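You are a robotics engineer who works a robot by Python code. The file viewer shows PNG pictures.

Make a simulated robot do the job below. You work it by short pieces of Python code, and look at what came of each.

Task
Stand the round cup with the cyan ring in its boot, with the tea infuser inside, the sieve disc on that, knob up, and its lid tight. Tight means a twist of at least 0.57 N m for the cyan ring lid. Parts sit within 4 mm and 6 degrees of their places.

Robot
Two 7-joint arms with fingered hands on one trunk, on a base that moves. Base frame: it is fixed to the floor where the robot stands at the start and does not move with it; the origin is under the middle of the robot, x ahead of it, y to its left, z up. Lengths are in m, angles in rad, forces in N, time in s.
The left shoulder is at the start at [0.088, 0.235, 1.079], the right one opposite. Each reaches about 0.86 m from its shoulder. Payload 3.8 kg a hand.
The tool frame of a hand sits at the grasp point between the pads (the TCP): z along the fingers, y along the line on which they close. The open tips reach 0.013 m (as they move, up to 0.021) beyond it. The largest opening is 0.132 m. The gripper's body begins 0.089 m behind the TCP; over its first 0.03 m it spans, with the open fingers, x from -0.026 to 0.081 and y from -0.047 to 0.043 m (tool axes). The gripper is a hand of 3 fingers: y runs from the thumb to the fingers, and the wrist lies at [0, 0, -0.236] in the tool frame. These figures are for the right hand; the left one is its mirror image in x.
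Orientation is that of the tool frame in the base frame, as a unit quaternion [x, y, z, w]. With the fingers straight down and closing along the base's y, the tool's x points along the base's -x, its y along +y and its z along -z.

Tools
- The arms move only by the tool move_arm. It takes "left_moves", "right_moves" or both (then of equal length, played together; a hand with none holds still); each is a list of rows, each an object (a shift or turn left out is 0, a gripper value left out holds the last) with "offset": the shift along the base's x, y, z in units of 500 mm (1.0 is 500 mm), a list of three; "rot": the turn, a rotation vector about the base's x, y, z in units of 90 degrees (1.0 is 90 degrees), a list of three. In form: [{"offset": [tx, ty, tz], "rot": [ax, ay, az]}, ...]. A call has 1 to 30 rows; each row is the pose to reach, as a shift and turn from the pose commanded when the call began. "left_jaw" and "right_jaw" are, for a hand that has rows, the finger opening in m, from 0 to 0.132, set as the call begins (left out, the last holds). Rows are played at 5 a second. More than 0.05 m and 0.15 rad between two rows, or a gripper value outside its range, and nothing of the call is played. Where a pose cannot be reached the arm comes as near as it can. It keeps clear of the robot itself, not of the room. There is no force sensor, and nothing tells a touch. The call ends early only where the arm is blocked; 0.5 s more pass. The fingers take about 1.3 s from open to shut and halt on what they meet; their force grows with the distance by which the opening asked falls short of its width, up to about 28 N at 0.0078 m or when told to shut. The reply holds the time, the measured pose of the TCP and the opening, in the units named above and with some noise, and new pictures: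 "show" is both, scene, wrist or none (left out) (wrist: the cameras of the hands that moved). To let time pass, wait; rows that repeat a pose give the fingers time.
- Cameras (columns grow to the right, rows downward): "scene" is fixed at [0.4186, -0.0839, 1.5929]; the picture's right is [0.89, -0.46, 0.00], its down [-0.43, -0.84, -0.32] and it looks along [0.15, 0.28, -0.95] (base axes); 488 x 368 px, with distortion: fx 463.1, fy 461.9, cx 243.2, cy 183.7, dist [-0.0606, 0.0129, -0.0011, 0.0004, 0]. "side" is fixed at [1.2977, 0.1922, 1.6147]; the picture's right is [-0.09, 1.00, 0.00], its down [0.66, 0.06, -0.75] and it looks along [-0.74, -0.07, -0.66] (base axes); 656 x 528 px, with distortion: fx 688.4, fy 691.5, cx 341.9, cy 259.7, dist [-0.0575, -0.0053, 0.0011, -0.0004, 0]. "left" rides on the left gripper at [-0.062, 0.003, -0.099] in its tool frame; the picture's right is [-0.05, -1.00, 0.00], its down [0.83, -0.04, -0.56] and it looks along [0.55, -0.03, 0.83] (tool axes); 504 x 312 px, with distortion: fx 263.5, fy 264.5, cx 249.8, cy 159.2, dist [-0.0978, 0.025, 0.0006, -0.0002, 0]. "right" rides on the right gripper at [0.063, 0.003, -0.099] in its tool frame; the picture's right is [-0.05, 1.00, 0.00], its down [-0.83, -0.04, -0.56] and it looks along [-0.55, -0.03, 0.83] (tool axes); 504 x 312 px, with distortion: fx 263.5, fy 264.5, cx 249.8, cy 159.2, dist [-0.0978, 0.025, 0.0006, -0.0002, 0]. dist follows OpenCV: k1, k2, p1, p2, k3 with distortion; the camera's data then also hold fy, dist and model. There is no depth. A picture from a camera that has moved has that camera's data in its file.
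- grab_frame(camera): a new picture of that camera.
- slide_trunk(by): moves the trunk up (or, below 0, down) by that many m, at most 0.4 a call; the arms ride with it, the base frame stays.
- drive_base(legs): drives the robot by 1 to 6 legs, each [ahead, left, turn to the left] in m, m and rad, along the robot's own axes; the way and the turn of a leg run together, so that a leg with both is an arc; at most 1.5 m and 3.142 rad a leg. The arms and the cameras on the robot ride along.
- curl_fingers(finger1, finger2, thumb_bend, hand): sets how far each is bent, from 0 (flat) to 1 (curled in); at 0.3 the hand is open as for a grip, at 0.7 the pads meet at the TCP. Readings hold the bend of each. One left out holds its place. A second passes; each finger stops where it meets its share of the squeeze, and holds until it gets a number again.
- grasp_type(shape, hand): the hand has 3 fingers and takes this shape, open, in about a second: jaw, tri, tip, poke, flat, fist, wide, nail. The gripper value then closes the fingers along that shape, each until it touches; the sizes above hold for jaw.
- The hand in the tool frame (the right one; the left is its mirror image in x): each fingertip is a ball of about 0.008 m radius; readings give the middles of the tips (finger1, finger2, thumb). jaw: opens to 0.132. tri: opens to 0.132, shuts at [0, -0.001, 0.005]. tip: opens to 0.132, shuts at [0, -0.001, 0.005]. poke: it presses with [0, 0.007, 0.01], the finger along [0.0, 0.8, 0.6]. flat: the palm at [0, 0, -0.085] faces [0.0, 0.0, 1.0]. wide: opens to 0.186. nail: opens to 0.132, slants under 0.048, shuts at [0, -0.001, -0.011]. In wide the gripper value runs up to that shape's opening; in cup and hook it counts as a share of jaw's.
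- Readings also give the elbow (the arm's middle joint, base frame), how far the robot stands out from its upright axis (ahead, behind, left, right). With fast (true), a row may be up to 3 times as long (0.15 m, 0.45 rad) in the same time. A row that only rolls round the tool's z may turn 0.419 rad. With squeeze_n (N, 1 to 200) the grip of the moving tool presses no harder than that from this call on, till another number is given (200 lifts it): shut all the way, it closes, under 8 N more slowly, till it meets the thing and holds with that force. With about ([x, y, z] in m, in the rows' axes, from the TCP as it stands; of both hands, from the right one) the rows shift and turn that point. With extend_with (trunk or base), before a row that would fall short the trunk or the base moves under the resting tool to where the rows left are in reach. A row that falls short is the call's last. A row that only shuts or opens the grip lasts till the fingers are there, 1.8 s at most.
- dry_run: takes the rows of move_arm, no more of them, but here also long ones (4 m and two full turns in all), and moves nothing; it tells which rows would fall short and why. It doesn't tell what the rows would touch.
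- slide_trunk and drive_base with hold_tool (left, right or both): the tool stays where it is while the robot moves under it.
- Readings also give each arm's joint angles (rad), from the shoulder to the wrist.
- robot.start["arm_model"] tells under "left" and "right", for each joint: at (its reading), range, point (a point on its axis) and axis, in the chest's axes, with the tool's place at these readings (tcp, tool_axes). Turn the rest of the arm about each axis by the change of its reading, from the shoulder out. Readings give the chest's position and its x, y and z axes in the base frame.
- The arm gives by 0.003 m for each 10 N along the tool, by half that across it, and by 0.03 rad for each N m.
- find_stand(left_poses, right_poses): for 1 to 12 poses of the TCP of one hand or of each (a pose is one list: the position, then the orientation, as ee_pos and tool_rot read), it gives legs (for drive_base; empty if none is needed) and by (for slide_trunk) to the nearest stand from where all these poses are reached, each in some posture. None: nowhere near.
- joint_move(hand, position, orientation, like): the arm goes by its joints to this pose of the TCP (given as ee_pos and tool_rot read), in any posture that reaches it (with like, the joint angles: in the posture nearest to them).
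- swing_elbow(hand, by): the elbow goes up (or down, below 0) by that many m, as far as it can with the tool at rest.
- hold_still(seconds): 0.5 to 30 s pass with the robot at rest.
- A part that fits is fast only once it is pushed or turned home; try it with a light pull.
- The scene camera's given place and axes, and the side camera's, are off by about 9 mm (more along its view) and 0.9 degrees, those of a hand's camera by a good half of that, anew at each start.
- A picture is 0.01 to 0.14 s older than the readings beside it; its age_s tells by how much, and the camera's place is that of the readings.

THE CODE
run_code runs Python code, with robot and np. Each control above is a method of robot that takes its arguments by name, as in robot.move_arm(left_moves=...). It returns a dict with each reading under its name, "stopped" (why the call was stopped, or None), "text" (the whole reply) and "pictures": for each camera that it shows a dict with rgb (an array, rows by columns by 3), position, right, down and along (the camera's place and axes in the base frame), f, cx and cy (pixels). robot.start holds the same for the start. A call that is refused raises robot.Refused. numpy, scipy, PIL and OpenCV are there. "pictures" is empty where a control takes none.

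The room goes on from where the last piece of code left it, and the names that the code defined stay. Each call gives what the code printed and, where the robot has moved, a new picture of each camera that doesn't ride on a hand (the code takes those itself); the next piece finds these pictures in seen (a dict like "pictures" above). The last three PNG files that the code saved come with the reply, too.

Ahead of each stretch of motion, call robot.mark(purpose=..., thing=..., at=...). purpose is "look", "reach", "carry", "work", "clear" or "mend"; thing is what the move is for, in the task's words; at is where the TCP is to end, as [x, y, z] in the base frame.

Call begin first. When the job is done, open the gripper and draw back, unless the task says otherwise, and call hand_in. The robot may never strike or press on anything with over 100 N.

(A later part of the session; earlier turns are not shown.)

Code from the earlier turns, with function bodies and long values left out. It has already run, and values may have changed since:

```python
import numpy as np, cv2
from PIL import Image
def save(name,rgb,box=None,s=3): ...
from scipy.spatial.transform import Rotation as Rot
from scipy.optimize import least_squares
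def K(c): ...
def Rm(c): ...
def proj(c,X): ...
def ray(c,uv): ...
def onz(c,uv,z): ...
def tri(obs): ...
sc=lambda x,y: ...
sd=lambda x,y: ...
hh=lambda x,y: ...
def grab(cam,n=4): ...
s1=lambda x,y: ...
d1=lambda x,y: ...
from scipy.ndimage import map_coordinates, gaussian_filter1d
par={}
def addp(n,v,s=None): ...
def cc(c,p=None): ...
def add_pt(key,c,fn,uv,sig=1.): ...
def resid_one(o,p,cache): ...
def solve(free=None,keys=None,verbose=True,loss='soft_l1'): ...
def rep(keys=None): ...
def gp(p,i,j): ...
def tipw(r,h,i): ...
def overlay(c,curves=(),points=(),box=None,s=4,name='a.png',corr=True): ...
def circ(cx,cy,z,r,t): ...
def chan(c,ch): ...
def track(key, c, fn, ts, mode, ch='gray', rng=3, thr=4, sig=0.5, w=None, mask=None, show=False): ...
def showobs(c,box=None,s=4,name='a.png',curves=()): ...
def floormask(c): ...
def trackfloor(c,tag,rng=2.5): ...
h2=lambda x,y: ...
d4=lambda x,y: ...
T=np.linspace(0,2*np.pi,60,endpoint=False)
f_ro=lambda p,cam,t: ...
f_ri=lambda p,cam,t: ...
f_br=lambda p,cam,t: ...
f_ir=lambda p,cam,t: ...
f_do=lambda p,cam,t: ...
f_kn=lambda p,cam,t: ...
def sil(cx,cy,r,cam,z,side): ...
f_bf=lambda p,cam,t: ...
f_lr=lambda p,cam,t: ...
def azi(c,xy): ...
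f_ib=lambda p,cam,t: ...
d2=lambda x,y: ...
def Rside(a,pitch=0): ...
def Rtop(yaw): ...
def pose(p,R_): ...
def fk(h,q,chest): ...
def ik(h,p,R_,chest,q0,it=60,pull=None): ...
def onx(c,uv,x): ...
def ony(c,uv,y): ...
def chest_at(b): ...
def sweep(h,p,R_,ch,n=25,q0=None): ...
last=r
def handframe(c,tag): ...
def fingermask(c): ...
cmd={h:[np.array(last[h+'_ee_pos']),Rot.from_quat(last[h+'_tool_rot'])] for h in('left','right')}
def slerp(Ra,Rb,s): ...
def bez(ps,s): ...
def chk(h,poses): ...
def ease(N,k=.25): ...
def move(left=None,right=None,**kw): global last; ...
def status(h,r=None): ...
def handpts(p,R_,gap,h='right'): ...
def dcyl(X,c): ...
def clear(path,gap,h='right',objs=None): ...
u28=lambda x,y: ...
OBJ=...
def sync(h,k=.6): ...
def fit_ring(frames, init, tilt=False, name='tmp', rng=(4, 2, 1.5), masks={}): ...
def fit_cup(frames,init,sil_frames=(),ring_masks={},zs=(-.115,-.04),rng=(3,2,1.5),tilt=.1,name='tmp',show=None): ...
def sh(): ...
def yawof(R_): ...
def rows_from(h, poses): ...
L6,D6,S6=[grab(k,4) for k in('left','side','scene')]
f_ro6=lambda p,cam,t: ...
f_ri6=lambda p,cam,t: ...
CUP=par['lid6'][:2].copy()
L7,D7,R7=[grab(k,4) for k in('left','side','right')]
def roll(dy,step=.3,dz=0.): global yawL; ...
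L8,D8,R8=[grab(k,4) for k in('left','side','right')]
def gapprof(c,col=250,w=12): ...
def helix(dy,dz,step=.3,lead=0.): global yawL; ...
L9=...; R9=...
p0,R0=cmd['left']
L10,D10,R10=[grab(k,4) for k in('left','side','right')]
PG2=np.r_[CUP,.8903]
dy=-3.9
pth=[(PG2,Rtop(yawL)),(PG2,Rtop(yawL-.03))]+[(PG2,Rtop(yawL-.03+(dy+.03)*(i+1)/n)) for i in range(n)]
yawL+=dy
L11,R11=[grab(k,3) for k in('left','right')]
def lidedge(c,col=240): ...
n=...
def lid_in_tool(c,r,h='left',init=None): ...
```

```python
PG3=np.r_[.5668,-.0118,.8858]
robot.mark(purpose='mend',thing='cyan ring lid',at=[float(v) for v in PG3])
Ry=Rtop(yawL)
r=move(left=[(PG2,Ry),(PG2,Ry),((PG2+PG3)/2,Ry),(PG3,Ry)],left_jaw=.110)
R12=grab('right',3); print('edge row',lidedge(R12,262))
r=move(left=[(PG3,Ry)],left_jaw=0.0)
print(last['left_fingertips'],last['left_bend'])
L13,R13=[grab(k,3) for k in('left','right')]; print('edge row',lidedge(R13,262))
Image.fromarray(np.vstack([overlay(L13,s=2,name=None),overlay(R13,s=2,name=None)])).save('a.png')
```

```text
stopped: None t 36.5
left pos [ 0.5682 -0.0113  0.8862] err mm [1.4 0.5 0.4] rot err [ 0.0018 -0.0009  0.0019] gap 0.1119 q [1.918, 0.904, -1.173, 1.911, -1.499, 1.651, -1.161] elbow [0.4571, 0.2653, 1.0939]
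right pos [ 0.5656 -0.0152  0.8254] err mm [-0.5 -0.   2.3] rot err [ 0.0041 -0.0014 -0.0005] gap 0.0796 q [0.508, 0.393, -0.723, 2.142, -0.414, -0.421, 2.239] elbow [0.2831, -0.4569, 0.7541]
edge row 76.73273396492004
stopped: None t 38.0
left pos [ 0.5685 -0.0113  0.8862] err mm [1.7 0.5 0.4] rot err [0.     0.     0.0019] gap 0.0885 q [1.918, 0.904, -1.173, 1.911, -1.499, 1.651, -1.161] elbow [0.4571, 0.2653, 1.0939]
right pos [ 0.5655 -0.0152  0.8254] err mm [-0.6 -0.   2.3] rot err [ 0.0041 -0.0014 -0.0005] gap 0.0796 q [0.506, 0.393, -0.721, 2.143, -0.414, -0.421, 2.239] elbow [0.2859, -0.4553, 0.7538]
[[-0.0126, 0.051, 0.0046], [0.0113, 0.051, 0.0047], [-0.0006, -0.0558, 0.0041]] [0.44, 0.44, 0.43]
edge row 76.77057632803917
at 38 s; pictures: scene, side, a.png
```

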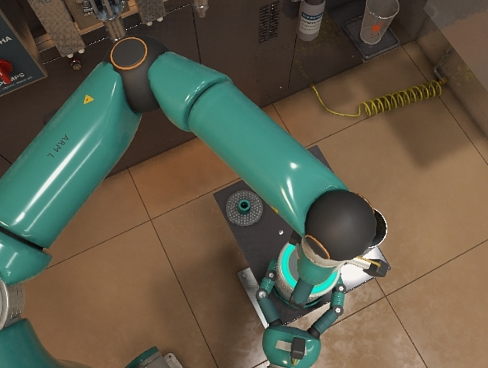

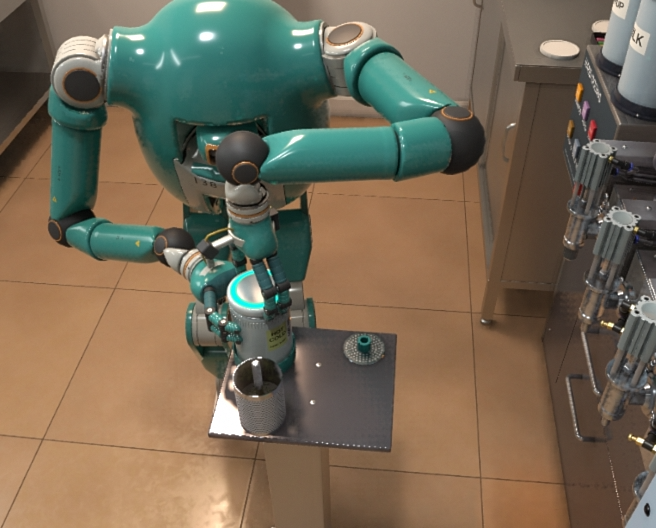

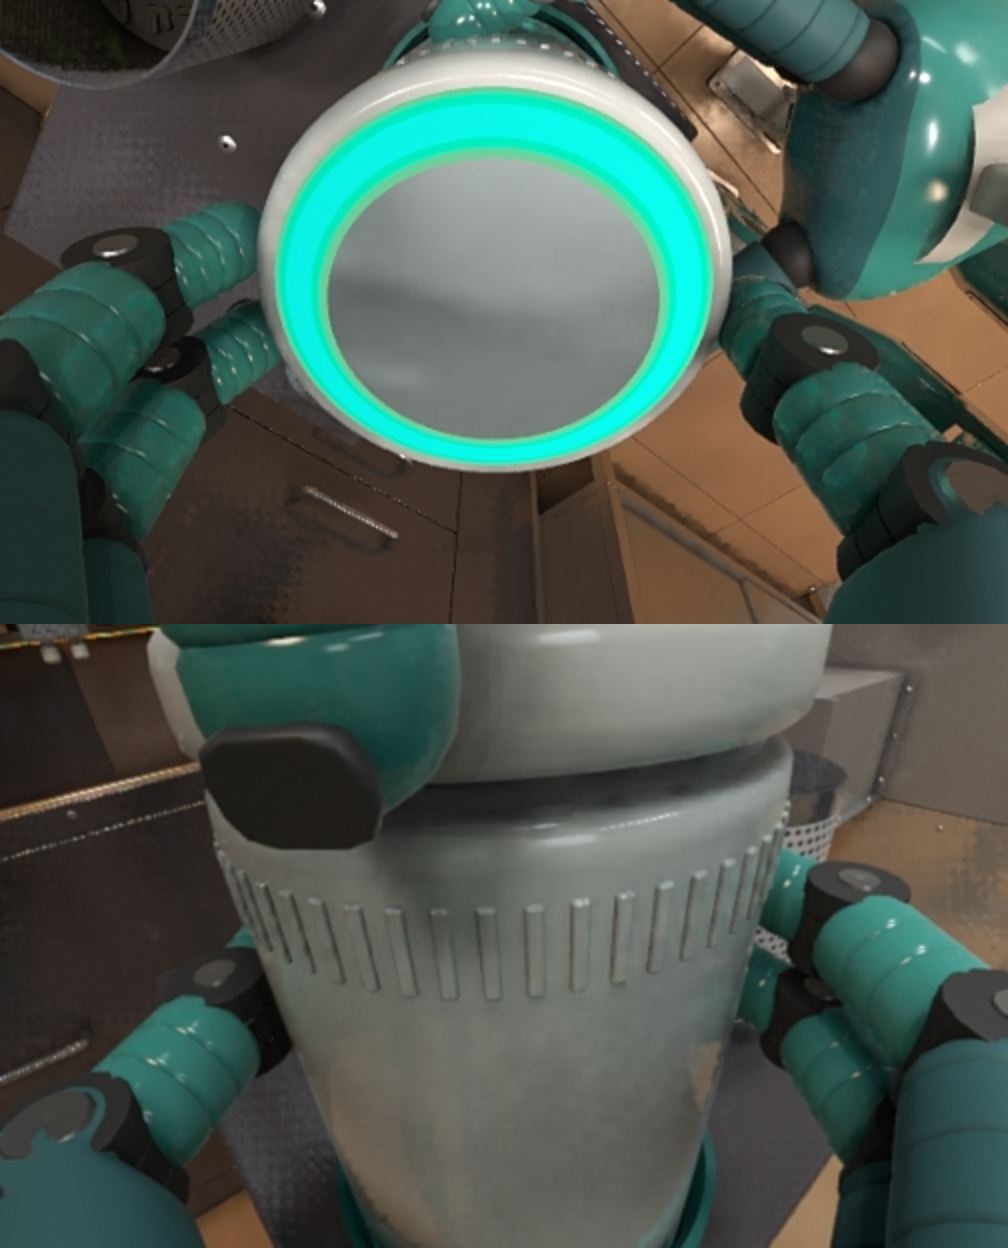

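```python
robot.mark(purpose='work',thing='cyan ring lid',at=[float(v) for v in PG3+[0,0,.006]])
p0=cmd['left'][0].copy()
pth=[(p0+[-.0005,0,dz],Rtop(yawL+dy)) for dz,dy in((0,.1),(.0005,.24),(.002,.38),(.004,.52),(.006,.62))]
r=move(left=pth); yawL+=.62
print(last['left_fingertips'],last['left_bend'])
L14,R14=[grab(k,3) for k in('left','right')]; print('edge row',lidedge(R14,180),lidedge(R13,262))
Image.fromarray(np.vstack([overlay(L14,s=2,name=None),overlay(R14,s=2,name=None)])).save('a.png')
```

```text
stopped: None t 39.4
left pos [ 0.5678 -0.0128  0.8915] err mm [ 1.5 -1.  -0.3] rot err [ 0.0015 -0.0042 -0.0147] gap 0.0804 q [1.958, 0.915, -1.196, 1.911, -1.477, 1.639, -0.555] elbow [0.458, 0.2618, 1.1046]
right pos [ 0.5639 -0.0146  0.8246] err mm [-2.2  0.6  1.5] rot err [0.0029 0.0012 0.0185] gap 0.0793 q [0.517, 0.412, -0.728, 2.152, -0.394, -0.421, 2.241] elbow [0.2913, -0.4621, 0.7523]
[[-0.0116, 0.0482, 0.0048], [0.0113, 0.051, 0.0047], [0.0001, -0.0524, 0.0031]] [0.46, 0.44, 0.46]
edge row 46.82233510911465 76.77057632803917
at 39 s; pictures: scene, side, a.png
```

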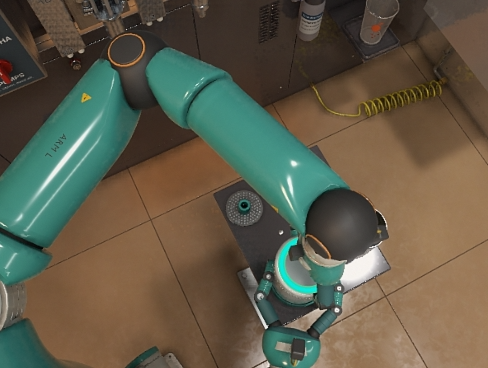

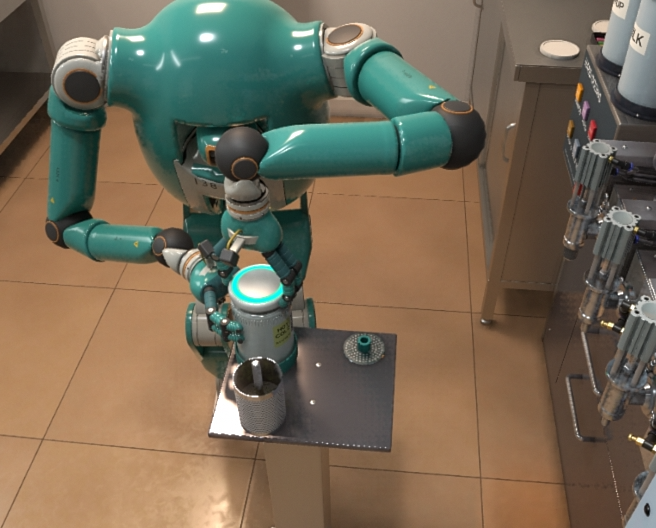

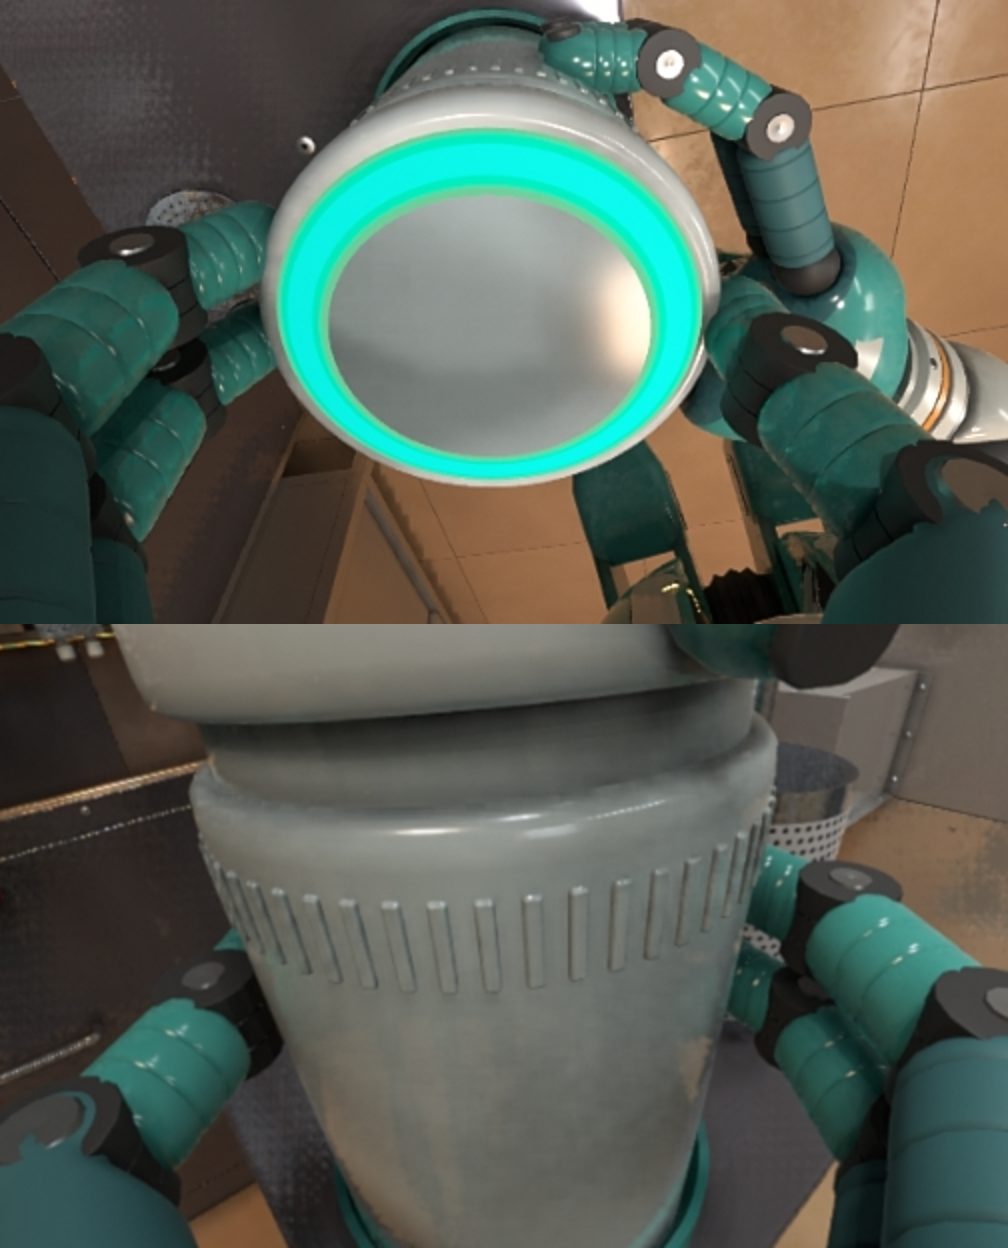

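```python
def ringpts(c,thr=60):
    im=c['img']; m=((im[...,1]-im[...,0]>110)&(im[...,1]>200)).astype(np.uint8)
    n,lab,stt,_=cv2.connectedComponentsWithStats(m); return lab==(1+np.argmax(stt[1:,4]))
def fit_ring_full(c,init,ro=.0420):
    m=ringpts(c).astype(np.uint8); cs,_=cv2.findContours(m,cv2.RETR_EXTERNAL,cv2.CHAIN_APPROX_NONE); u=max(cs,key=len)[:,0,:].astype(float)
    cam=cc(c); rays=np.array([ray(cam,x) for x in u[::4]])
    def f(v):
        n=Rot.from_rotvec([v[3],v[4],0]).apply([0,0,1]); t=((v[:3]-cam['position'])@n)/(rays@n); X=cam['position']+rays*t[:,None]
        return (np.linalg.norm(X-v[:3],axis=1)-ro)*1e3
    s=least_squares(f,np.r_[init,0,0],loss='soft_l1',f_scale=.2); return s.x,np.sqrt((s.fun**2).mean())
for n,c,z in(('L6',L6,.886),('L7',L7,.886),('L8',L8,.887),('L9',L9,.892),('L10',L10,.892),('L11',L11,.889),('L13',L13,.889),('L14',L14,.895)):
    v,e=fit_ring_full(c,[*CUP,z]); print(n,np.round(v,4),round(e,2))
D14,S14=grab('side',4),grab('scene',4)
overlay(D14,[circ(*par['boot'],*par['bootd'],T)],(),(190,220,330,380),6,'a.png')
overlay(S14,[circ(*par['boot'],*par['bootd'],T)],(),(240,210,370,340),7,'b.png');
```

```text
L6 [ 0.5668 -0.0114  0.8855 -0.0016  0.0031] 0.14
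L7 [ 0.5652 -0.0118  0.885   0.0014  0.0015] 0.12
L8 [ 0.5667 -0.0132  0.8858  0.0025 -0.0019] 0.13
L9 [ 0.5659 -0.0098  0.8902 -0.0178 -0.0066] 0.13
L10 [ 0.5662 -0.0097  0.8918 -0.0242 -0.0081] 0.12
L11 [ 0.5681 -0.0128  0.8886  0.0012  0.0043] 0.6
L13 [ 0.567  -0.013   0.8891 -0.0024 -0.0035] 0.11
L14 [ 0.5632 -0.0098  0.8948 -0.0013 -0.0183] 0.13
at 39 s; pictures: a.png, b.png
```

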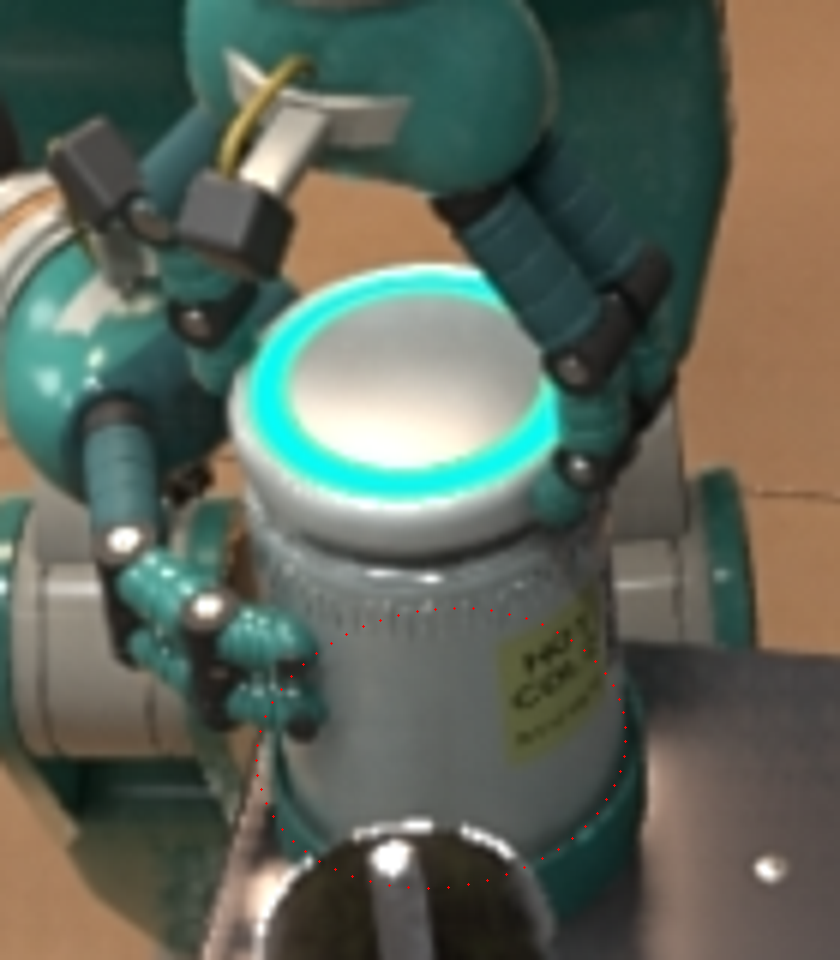

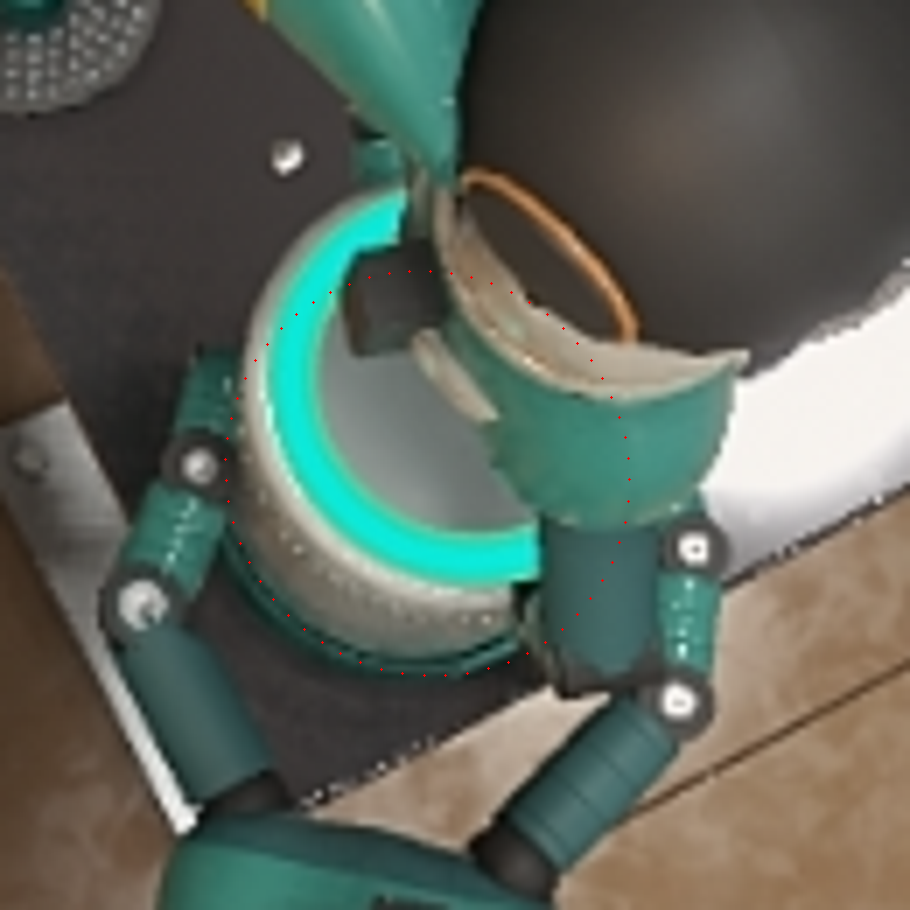

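```python
p0=cmd['left'][0].copy()
robot.mark(purpose='carry',thing='cyan ring lid',at=[float(v) for v in p0+[.001,0,.011]])
pth=[(p0+[dx,0,dz],Rtop(yawL+dy)) for dx,dz,dy in((0,0,-.05),(.001,.002,-.08),(.001,.006,-.08),(.001,.011,-.08))]
r=move(left=pth); yawL-=.08
print(last['left_fingertips'],last['left_bend'])
L15,R15=[grab(k,3) for k in('left','right')]
print(np.round(fit_ring_full(L15,[*CUP,.905])[0],4))
Image.fromarray(np.vstack([overlay(L15,s=2,name=None),overlay(R15,s=2,name=None)])).save('a.png')
```

```text
stopped: None t 40.6
left pos [ 0.567  -0.0124  0.9038] err mm [-0.3 -0.6  1. ] rot err [ 0.0052 -0.005   0.0005] gap 0.0803 q [1.974, 0.915, -1.18, 1.904, -1.454, 1.662, -0.62] elbow [0.4567, 0.2617, 1.1102]
right pos [ 0.5658 -0.0153  0.8246] err mm [-0.3 -0.1  1.5] rot err [0.0049 0.0036 0.0001] gap 0.0793 q [0.51, 0.398, -0.723, 2.15, -0.407, -0.428, 2.239] elbow [0.2876, -0.4554, 0.7516]
[[-0.0116, 0.0482, 0.0048], [0.0124, 0.0509, 0.0041], [0.0001, -0.0524, 0.0031]] [0.46, 0.44, 0.46]
[ 0.562  -0.011   0.9059  0.0048 -0.0059]
at 41 s; pictures: scene, side, a.png
```

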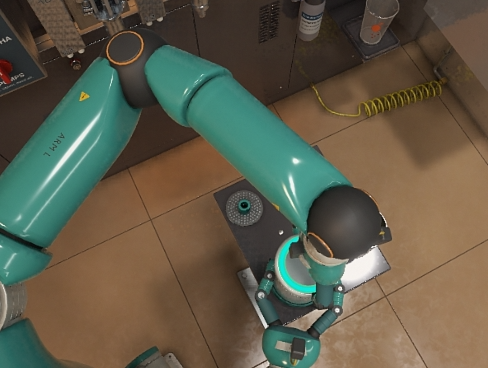

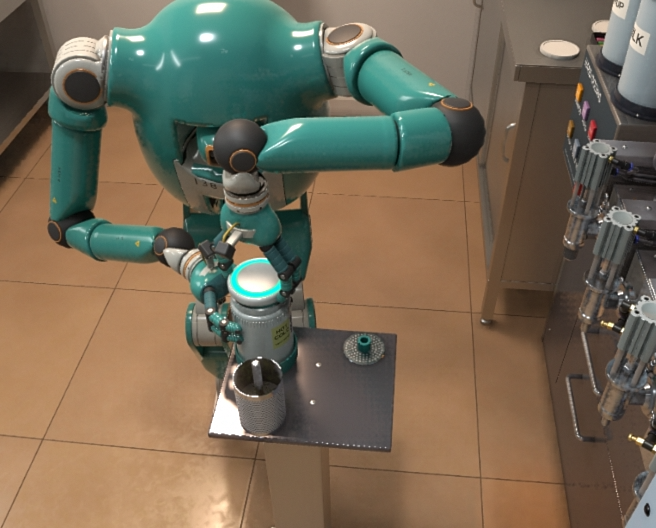

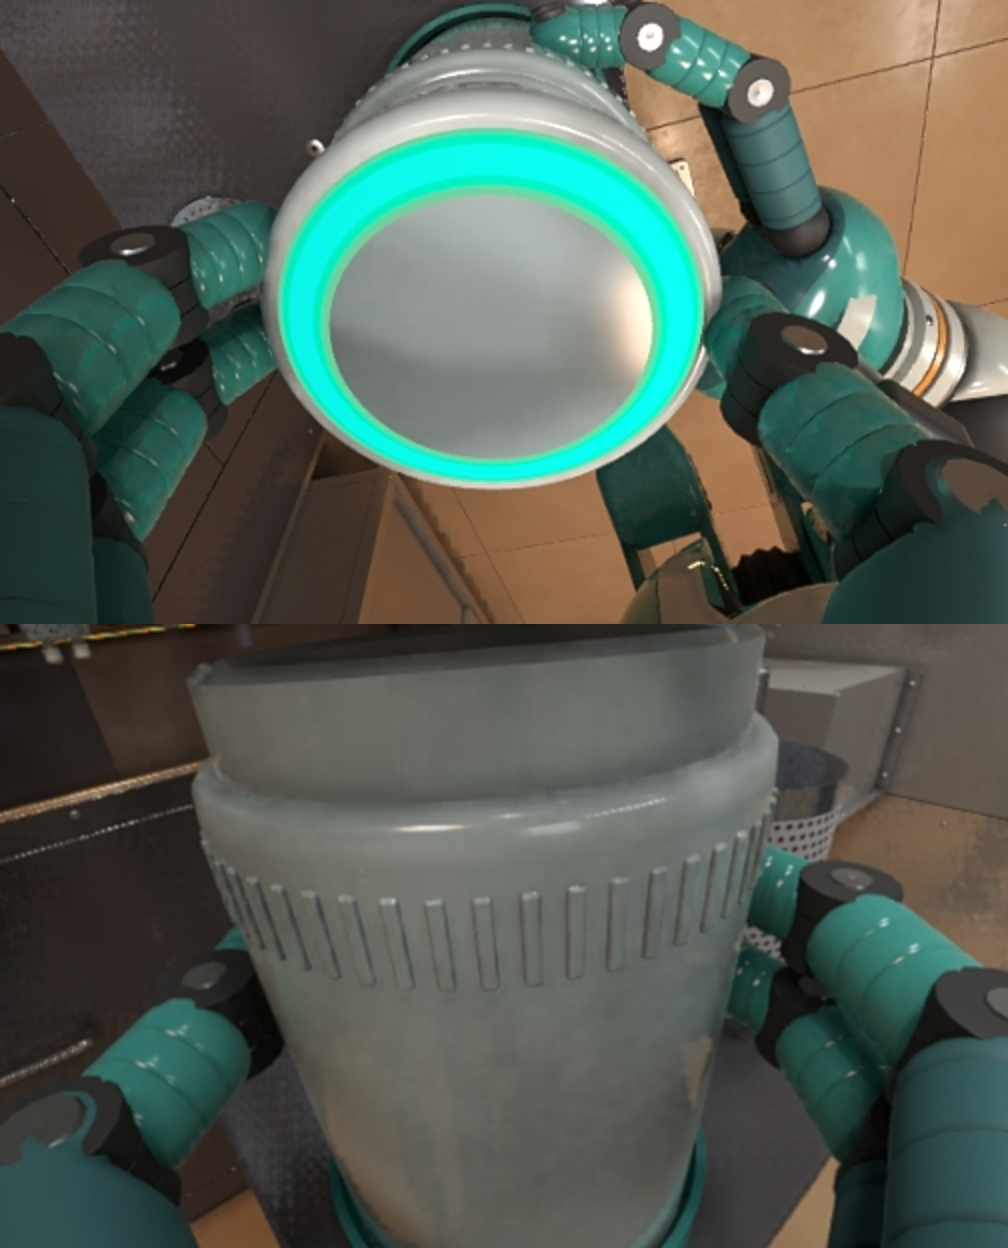

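```python
OBJ['cup']=[.5655,-.0115,.048,.885]; OBJ['inf']=[*par['inf'],.0365,.836]
p0,R0=cmd['left']; p0=p0.copy()
PD=np.array([.660,.129,.7505])
ctrl=[p0,p0+[0,.005,.035],[.63,.11,.95],[.665,.135,.90],PD+[0,0,.06],PD]
path=[(bez(ctrl,s),R0) for s in ease(15,.25)]
print(chk('left',path),clear(path,.09,'left'))
lidc=np.array([p+[-.005,.0014,-.0135] for p,_ in path])
print(np.round(np.c_[np.hypot(*(lidc[:,:2]-OBJ['cup'][:2]).T)-.095,np.hypot(*(lidc[:,:2]-par['inf']).T)-.084,np.hypot(*(lidc[:,:2]-par['disc']).T)-.083,lidc[:,2]],3))
print(robot.dry_run(left_moves=rows_from('left',path))['text'])
```

```text
(15, np.float64(0.02669093347951692), 0.0) {'cup': np.float64(0.0075), 'boot': np.float64(0.0544), 'inf': np.float64(0.0404), 'rod': np.float64(0.0705), 'disc': np.float64(0.0795)}
[[-0.091  0.046  0.079  0.894]
 [-0.086  0.042  0.073  0.902]
 [-0.07   0.034  0.06   0.909]
 [-0.046  0.026  0.044  0.914]
 [-0.021  0.021  0.031  0.913]
 [ 0.003  0.022  0.022  0.907]
 [ 0.025  0.026  0.02   0.897]
 [ 0.043  0.033  0.022  0.881]
 [ 0.056  0.039  0.026  0.862]
 [ 0.065  0.043  0.03   0.839]
 [ 0.071  0.045  0.033  0.813]
 [ 0.073  0.046  0.034  0.787]
 [ 0.073  0.046  0.034  0.763]
 [ 0.073  0.046  0.034  0.746]
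 [ 0.073  0.046  0.034  0.737]]
every row is in reach
left fingertips at the last pose, as now bent (base frame): [[0.688, 0.171, 0.746], [0.666, 0.181, 0.746], [0.643, 0.081, 0.747]]
at 41 s; pictures: scene, side
```

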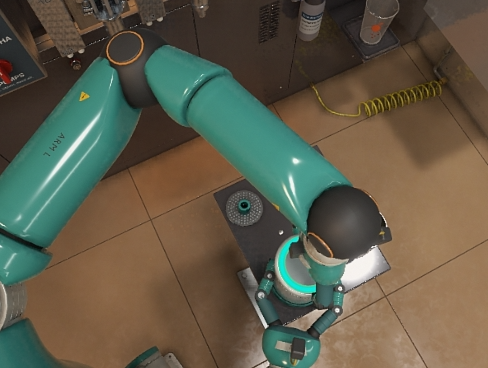

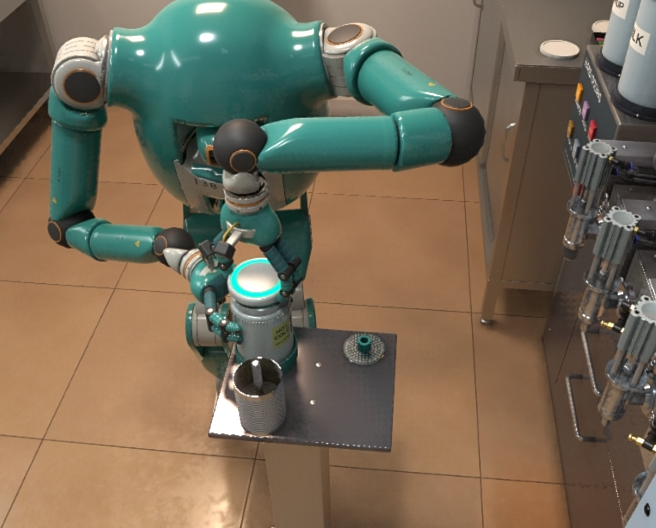

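```python
PD=np.array([.660,.129,.749]); ctrl[-1]=PD
path=[(bez(ctrl,s),R0) for s in ease(15,.25)]
robot.mark(purpose='carry',thing='cyan ring lid',at=[float(v) for v in PD])
r=move(left=path)
L16,R16,S16,D16=[grab(k,5) for k in('left','right','scene','side')]
print(np.round(fit_ring_full(L16,[.655,.13,.751])[0],4))
overlay(S16,(),(),(230,200,400,330),7,'a.png');overlay(D16,(),(),(200,260,410,450),6,'b.png')
Image.fromarray(np.vstack([overlay(L16,s=2,name=None),overlay(R16,s=2,name=None)])).save('c.png')
```

```text
stopped: None t 43.8
left pos [0.6608 0.1298 0.749 ] err mm [0.8 0.8 0. ] rot err [ 0.0036 -0.0026 -0.0015] gap 0.0803 q [1.667, 0.991, -1.264, 1.513, -1.681, 1.419, -1.162] elbow [0.4268, 0.3057, 1.0341]
right pos [ 0.5661 -0.0153  0.8246] err mm [ 0.  -0.1  1.5] rot err [0.0049 0.0036 0.0027] gap 0.0793 q [0.504, 0.394, -0.723, 2.145, -0.41, -0.422, 2.241] elbow [0.2875, -0.4582, 0.7555]
[ 0.6551  0.1315  0.7511  0.0065 -0.0035]
at 44 s; pictures: scene, side, a.png, b.png, c.png
```

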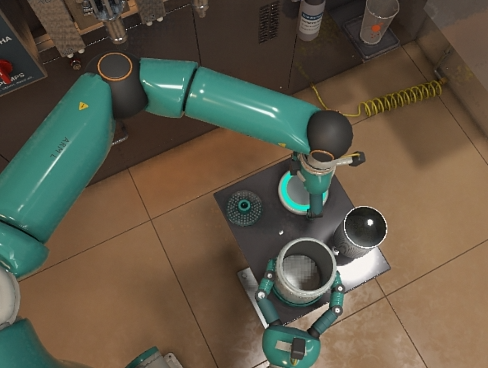

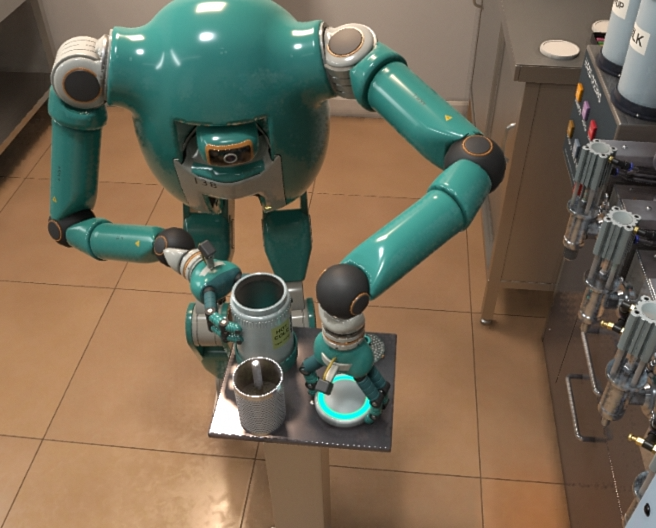

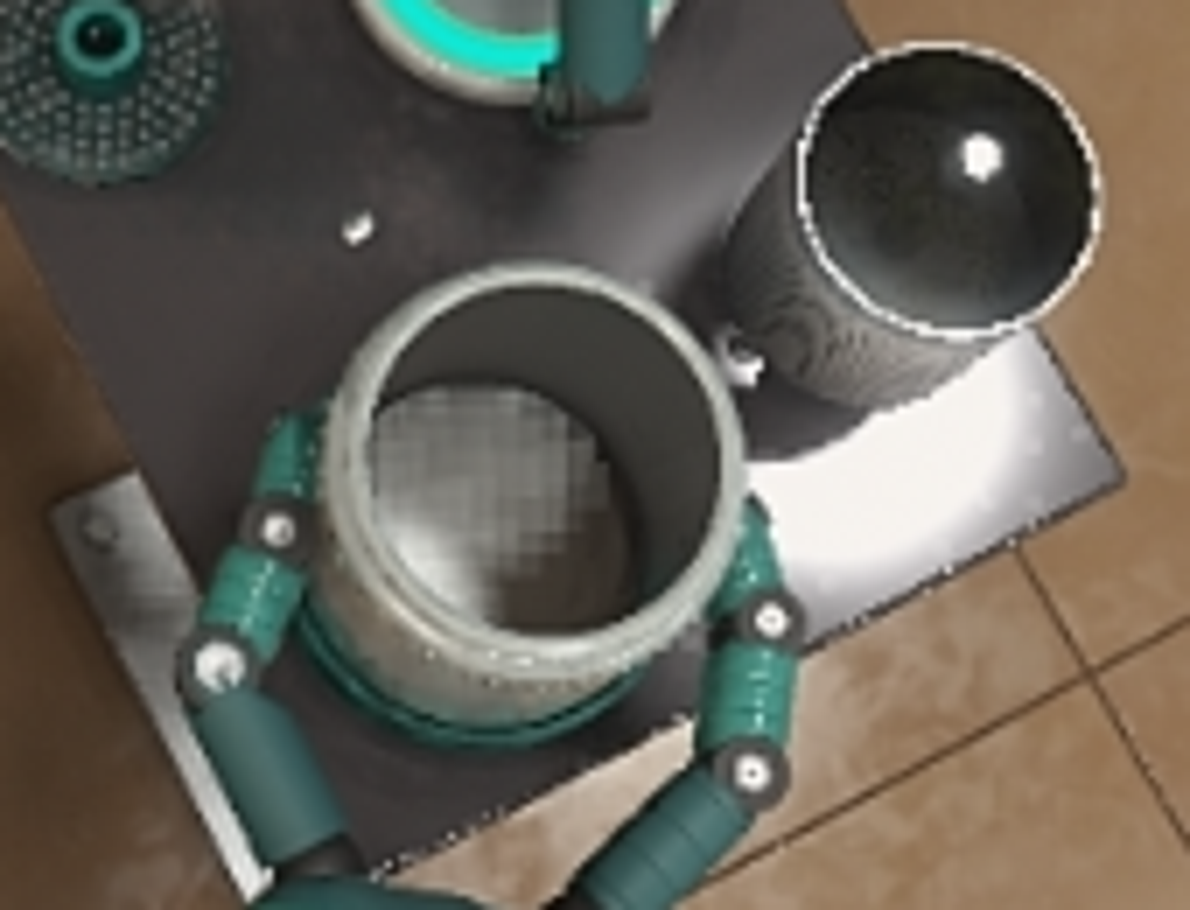

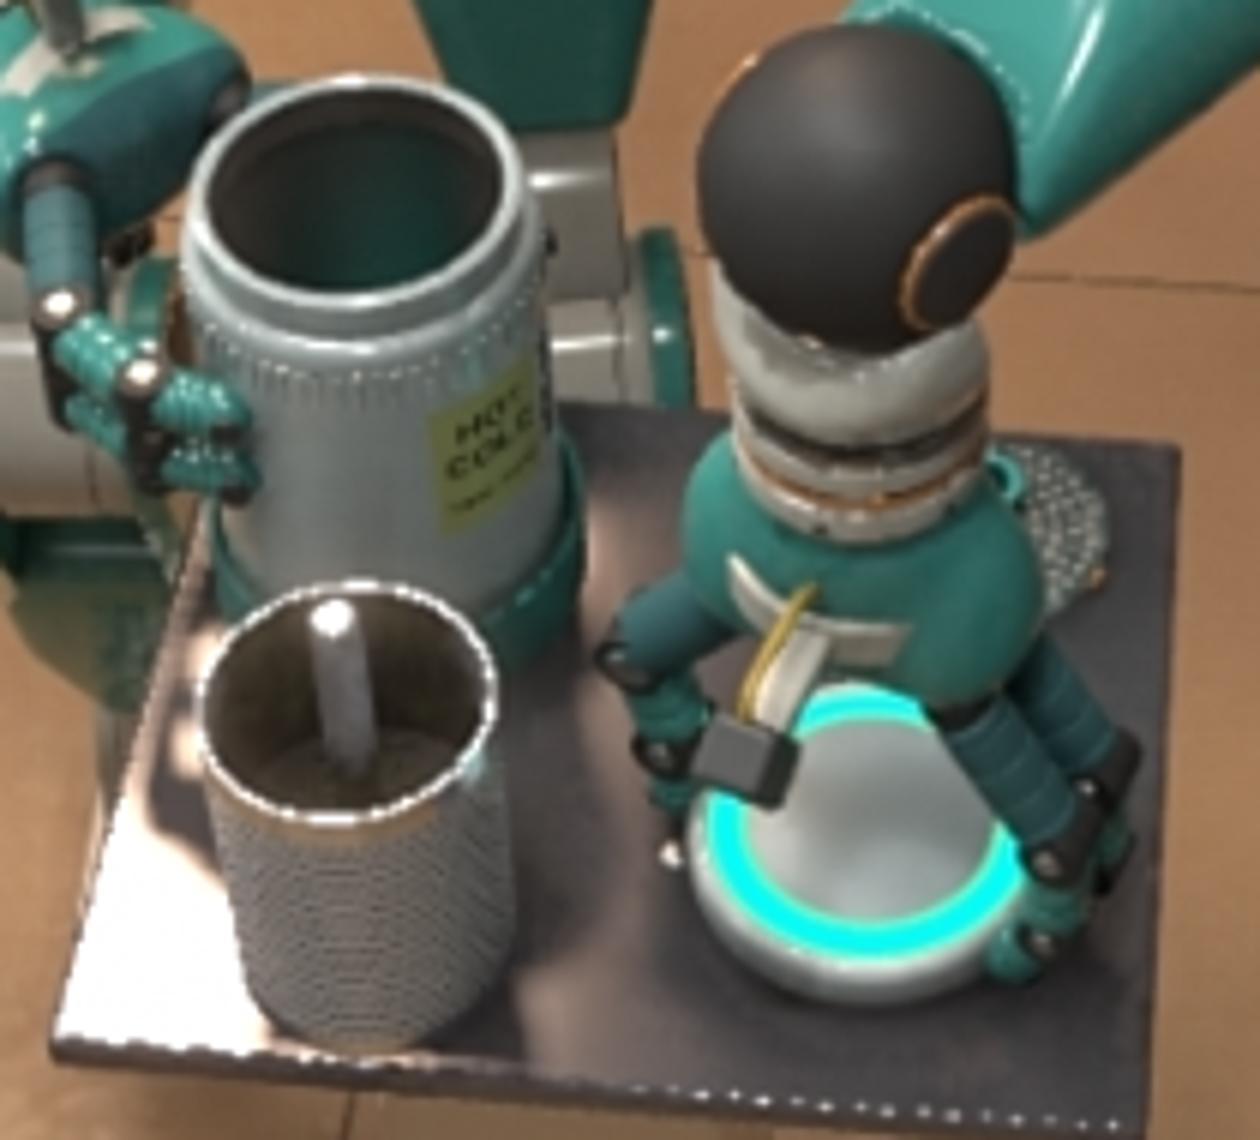

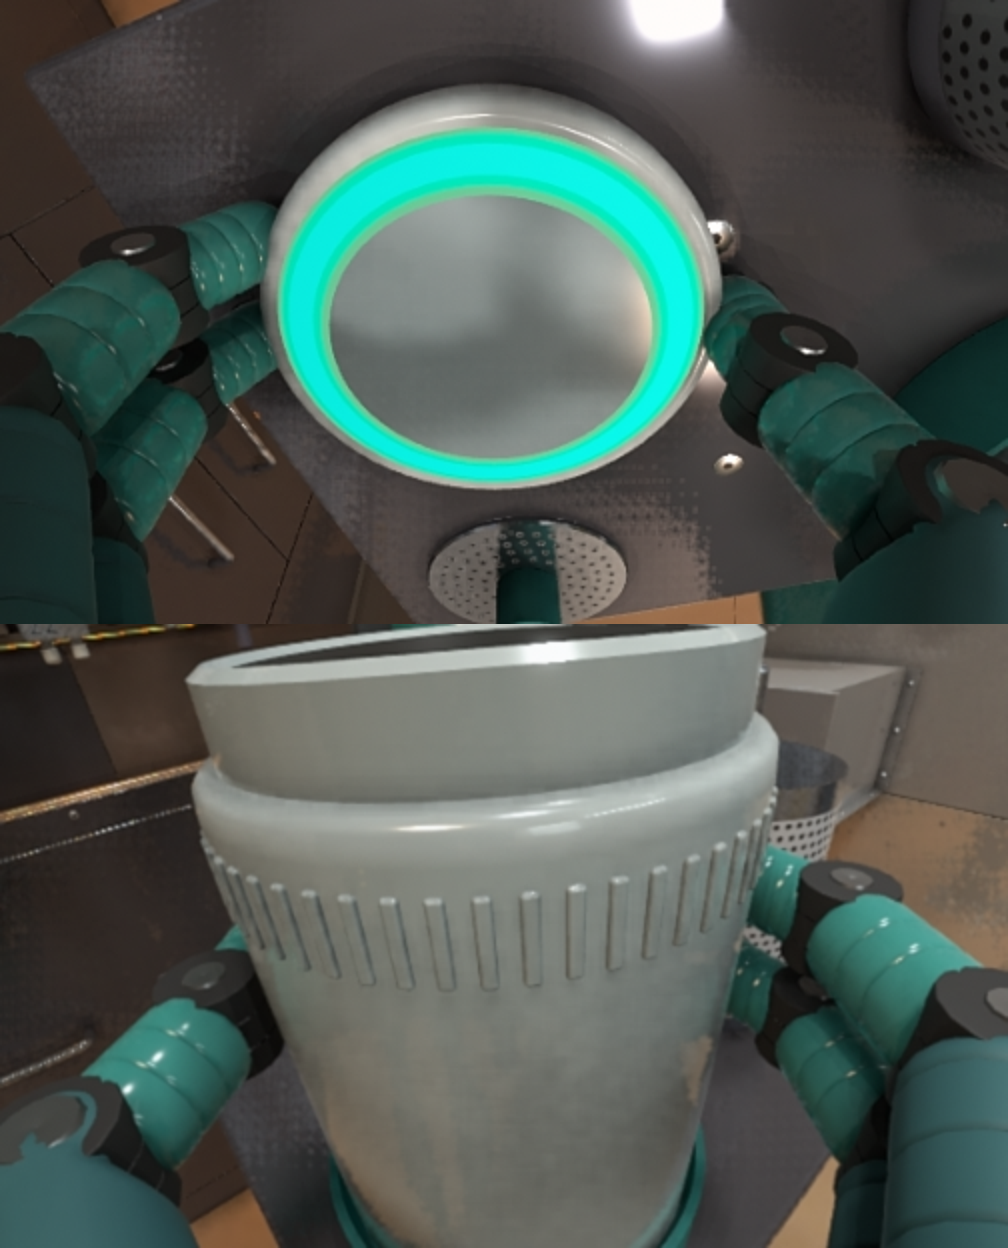

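```python
addp('mouth',[.565,-.0105,.882,.038,.043],.02)
f_mi=lambda p,cam,t:circ(*p['mouth'][:3],p['mouth'][3],t); f_mo=lambda p,cam,t:circ(*p['mouth'][:3],p['mouth'][4],t)
addp('floor',[.745],.05); f_fl=lambda p,cam,t:circ(*p['mouth'][:2],p['floor'][0],p['mouth'][3],t)
addp('boot2',par['boot'],.02); f_b2=lambda p,cam,t:circ(*p['boot2'],*p['bootd'],t)
for rg in(3,2,1.5):
    ks=[]
    for k,c in(('S16',S16),('D16',D16)):
        track(('mi',k),c,f_mi,T,'up','gray',rng=rg,thr=10); ks.append(('mi',k))
    a=azi(D16,par['mouth'][:2]); track(('mo','D16'),D16,f_mo,a+np.linspace(-1,1,20),'down','gray',rng=rg*.7,thr=5); ks.append(('mo','D16'))
    a=azi(S16,par['mouth'][:2]); track(('b2','S16'),S16,f_b2,a+np.linspace(-.9,.9,20),'bright','green',rng=rg*.7,thr=4); ks.append(('b2','S16'))
    solve(['mouth','boot2'],ks,verbose=rg==1.5)
cur=[circ(*par['mouth'][:2],z,par['mouth'][3],np.linspace(0,6.28,90)) for z in(.742,.760)]
showobs(S16,(250,220,360,330),9,'a.png',cur);showobs(D16,(215,260,315,380),8,'b.png')
overlay(R16,[f_mi(par,None,np.linspace(0,6.28,200)),f_mo(par,None,np.linspace(0,6.28,200))],s=2.5,name='c.png');
```

```text
mouth [ 0.5653 -0.0107  0.8809  0.0382  0.0428] +- [0.0003 0.0002 0.0004 0.0002 0.0004]
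boot2 [ 0.5656 -0.0107] +- [0.0004 0.0005]
at 44 s; pictures: a.png, b.png, c.png
```

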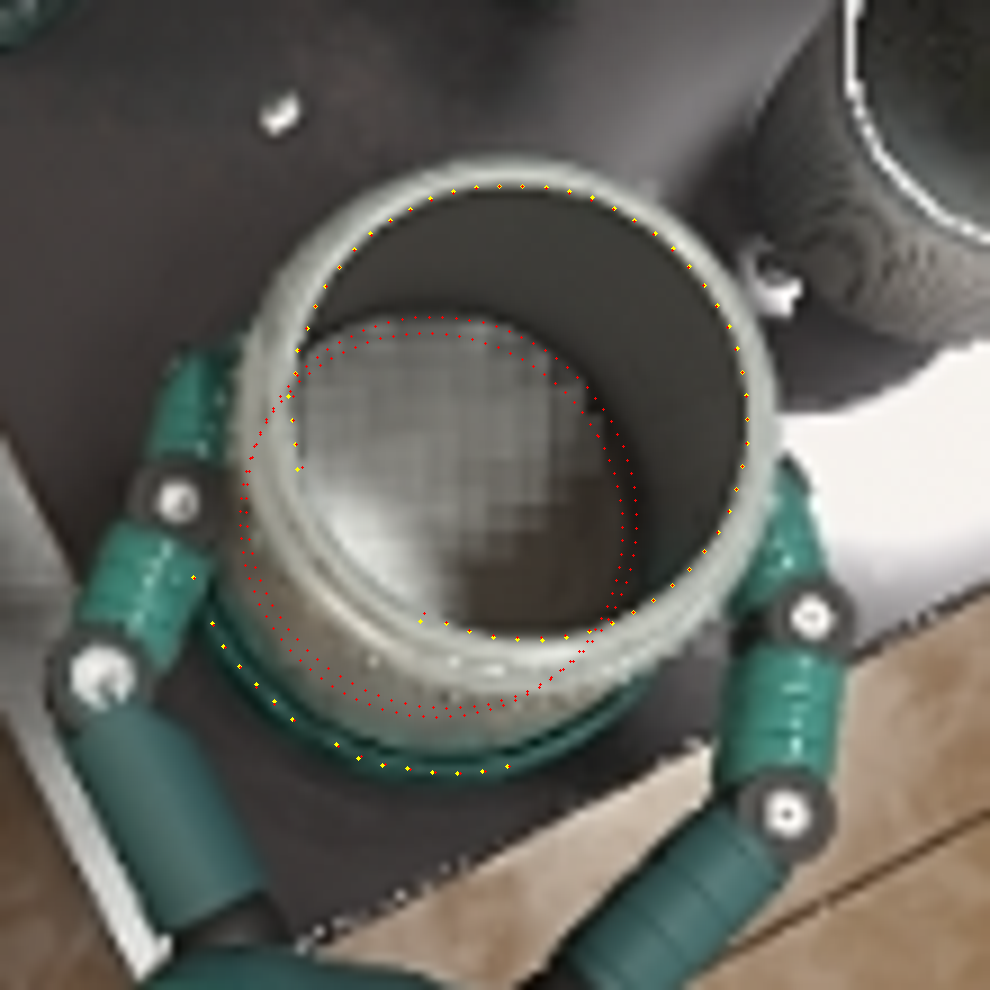

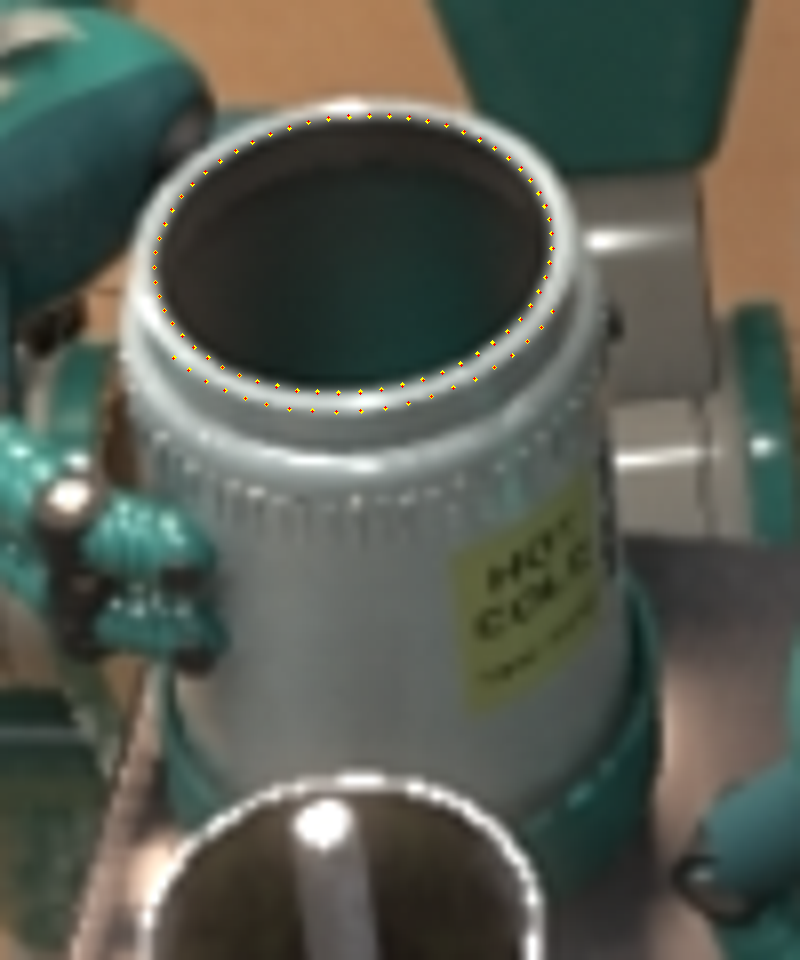

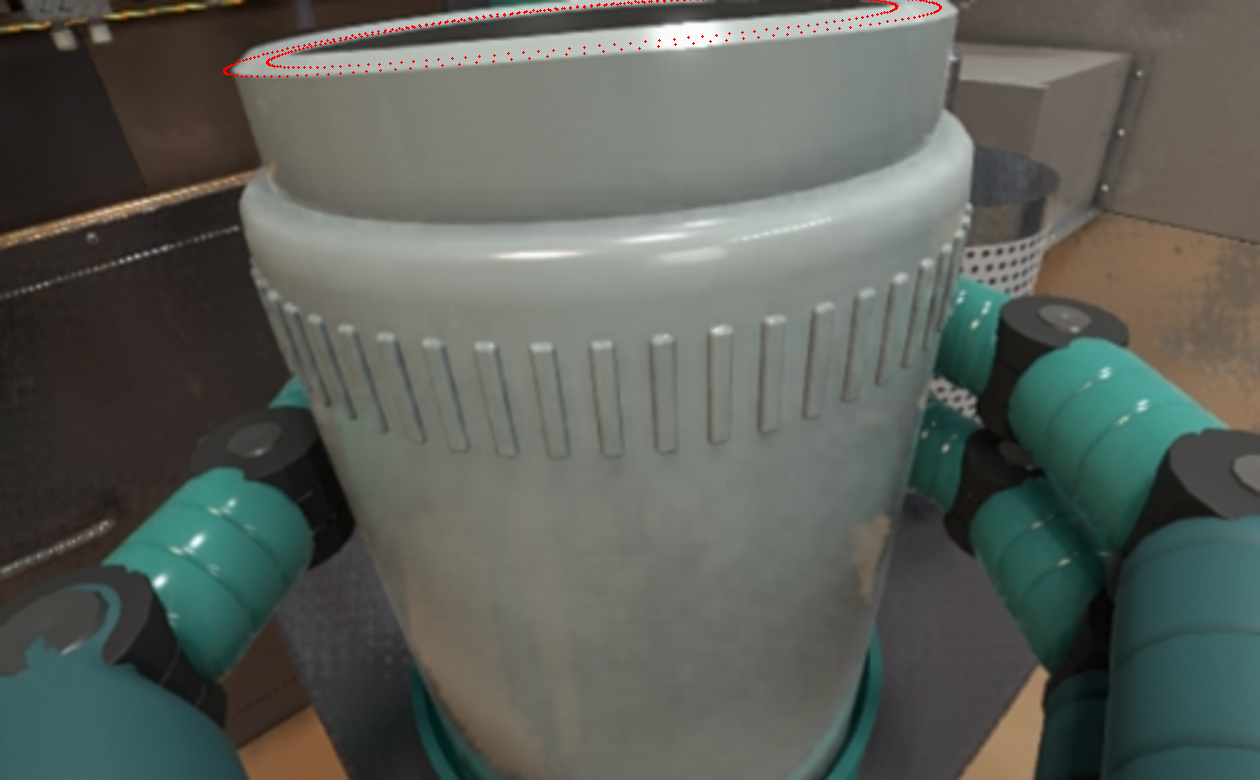

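```python
MO=par['mouth'][:3].copy()
OBJ['cup']=[*MO[:2],.048,.882]; OBJ['lid']=[.6551,.1315,.048,.751]; OBJ['boot']=[*par['boot2'],.053,.763]
sync('left',.5)
p0,R0=cmd['left']; p0=p0.copy(); yawL=yawof(R0)
up=[(p0+[0,0,dz],R0) for dz in(.0005,.004,.02,.045)]
ROD=np.r_[par['inf'],.8645]; PA=np.r_[par['inf'],.897]; yI=.25
p1=up[-1][0]
path=[(bez([p1,p1+[.005,0,.10],[.69,.09,.95],PA+[0,.01,.04],PA],s),Rtop(yawL+(yI-yawL)*s)) for s in ease(11,.25)]
print(clear(up,.108,'left'),clear(path,.108,'left'))
print(robot.dry_run(left_moves=rows_from('left',up+path))['text'])
robot.mark(purpose='clear',thing='cyan ring lid',at=[float(v) for v in p1])
r=move(left=up,left_jaw=.108)
robot.mark(purpose='reach',thing='tea infuser',at=[float(v) for v in PA])
print(chk('left',path))
r=move(left=path,left_jaw=.030); yawL=yI
print(last['left_fingertips'],last['left_bend'])
L17,S17,D17=[grab(k,4) for k in('left','scene','side')]; handframe(L17,'left17')
cur=[circ(*par['inf'],*par['infd'],T),circ(*par['inf'],.8645,.0055,T[::4]),f_mi(par,None,T)]
tips=[(tipw(last,'left',i),.008) for i in range(3)]
overlay(L17,cur,tips,None,2.8,'a.png');overlay(D17,cur,tips,(190,230,400,450),5,'b.png');
```

```text
{'cup': np.float64(0.0501), 'boot': np.float64(0.0452), 'inf': np.float64(0.0356), 'rod': np.float64(0.0665), 'disc': np.float64(0.0822), 'lid': np.float64(0.0036)} {'cup': np.float64(0.0513), 'boot': np.float64(0.0625), 'inf': np.float64(0.0271), 'rod': np.float64(0.0364), 'disc': np.float64(0.0967), 'lid': np.float64(0.0469)}
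every row is in reach
left fingertips at the last pose, as now bent (base frame): [[0.692, 0.055, 0.892], [0.668, 0.051, 0.892], [0.705, -0.045, 0.894]]
stopped: None t 46.1
left pos [0.6595 0.1296 0.7951] err mm [-0.9  0.2  1.1] rot err [ 0.0018 -0.0013  0.0032] gap 0.1093 q [1.726, 1.031, -1.229, 1.553, -1.634, 1.494, -1.15] elbow [0.4219, 0.3118, 1.0545]
right pos [ 0.5662 -0.0153  0.8245] err mm [ 0.1 -0.1  1.4] rot err [0.0062 0.0042 0.0039] gap 0.0793 q [0.504, 0.394, -0.723, 2.143, -0.41, -0.422, 2.241] elbow [0.2875, -0.4582, 0.7555]
(11, np.float64(0.032770739701166285), 0.06248168190757265)
stopped: None t 48.7
left pos [0.6913 0.0043 0.8969] err mm [-0.4 -1.2 -0.1] rot err [-0.0037 -0.0025  0.0007] gap 0.03 q [1.986, 0.744, -1.211, 1.333, -1.539, 1.667, -0.438] elbow [0.4844, 0.2155, 1.1056]
right pos [ 0.5663 -0.0153  0.8245] err mm [ 0.2 -0.1  1.4] rot err [0.0056 0.0055 0.0008] gap 0.0793 q [0.499, 0.391, -0.721, 2.138, -0.414, -0.415, 2.243] elbow [0.2865, -0.4569, 0.7571]
[[-0.0122, 0.0216, 0.0049], [0.0122, 0.0238, 0.0048], [-0.0002, -0.0236, 0.0039]] [0.61, 0.61, 0.61]
at 49 s; pictures: scene, side, a.png, b.png
```

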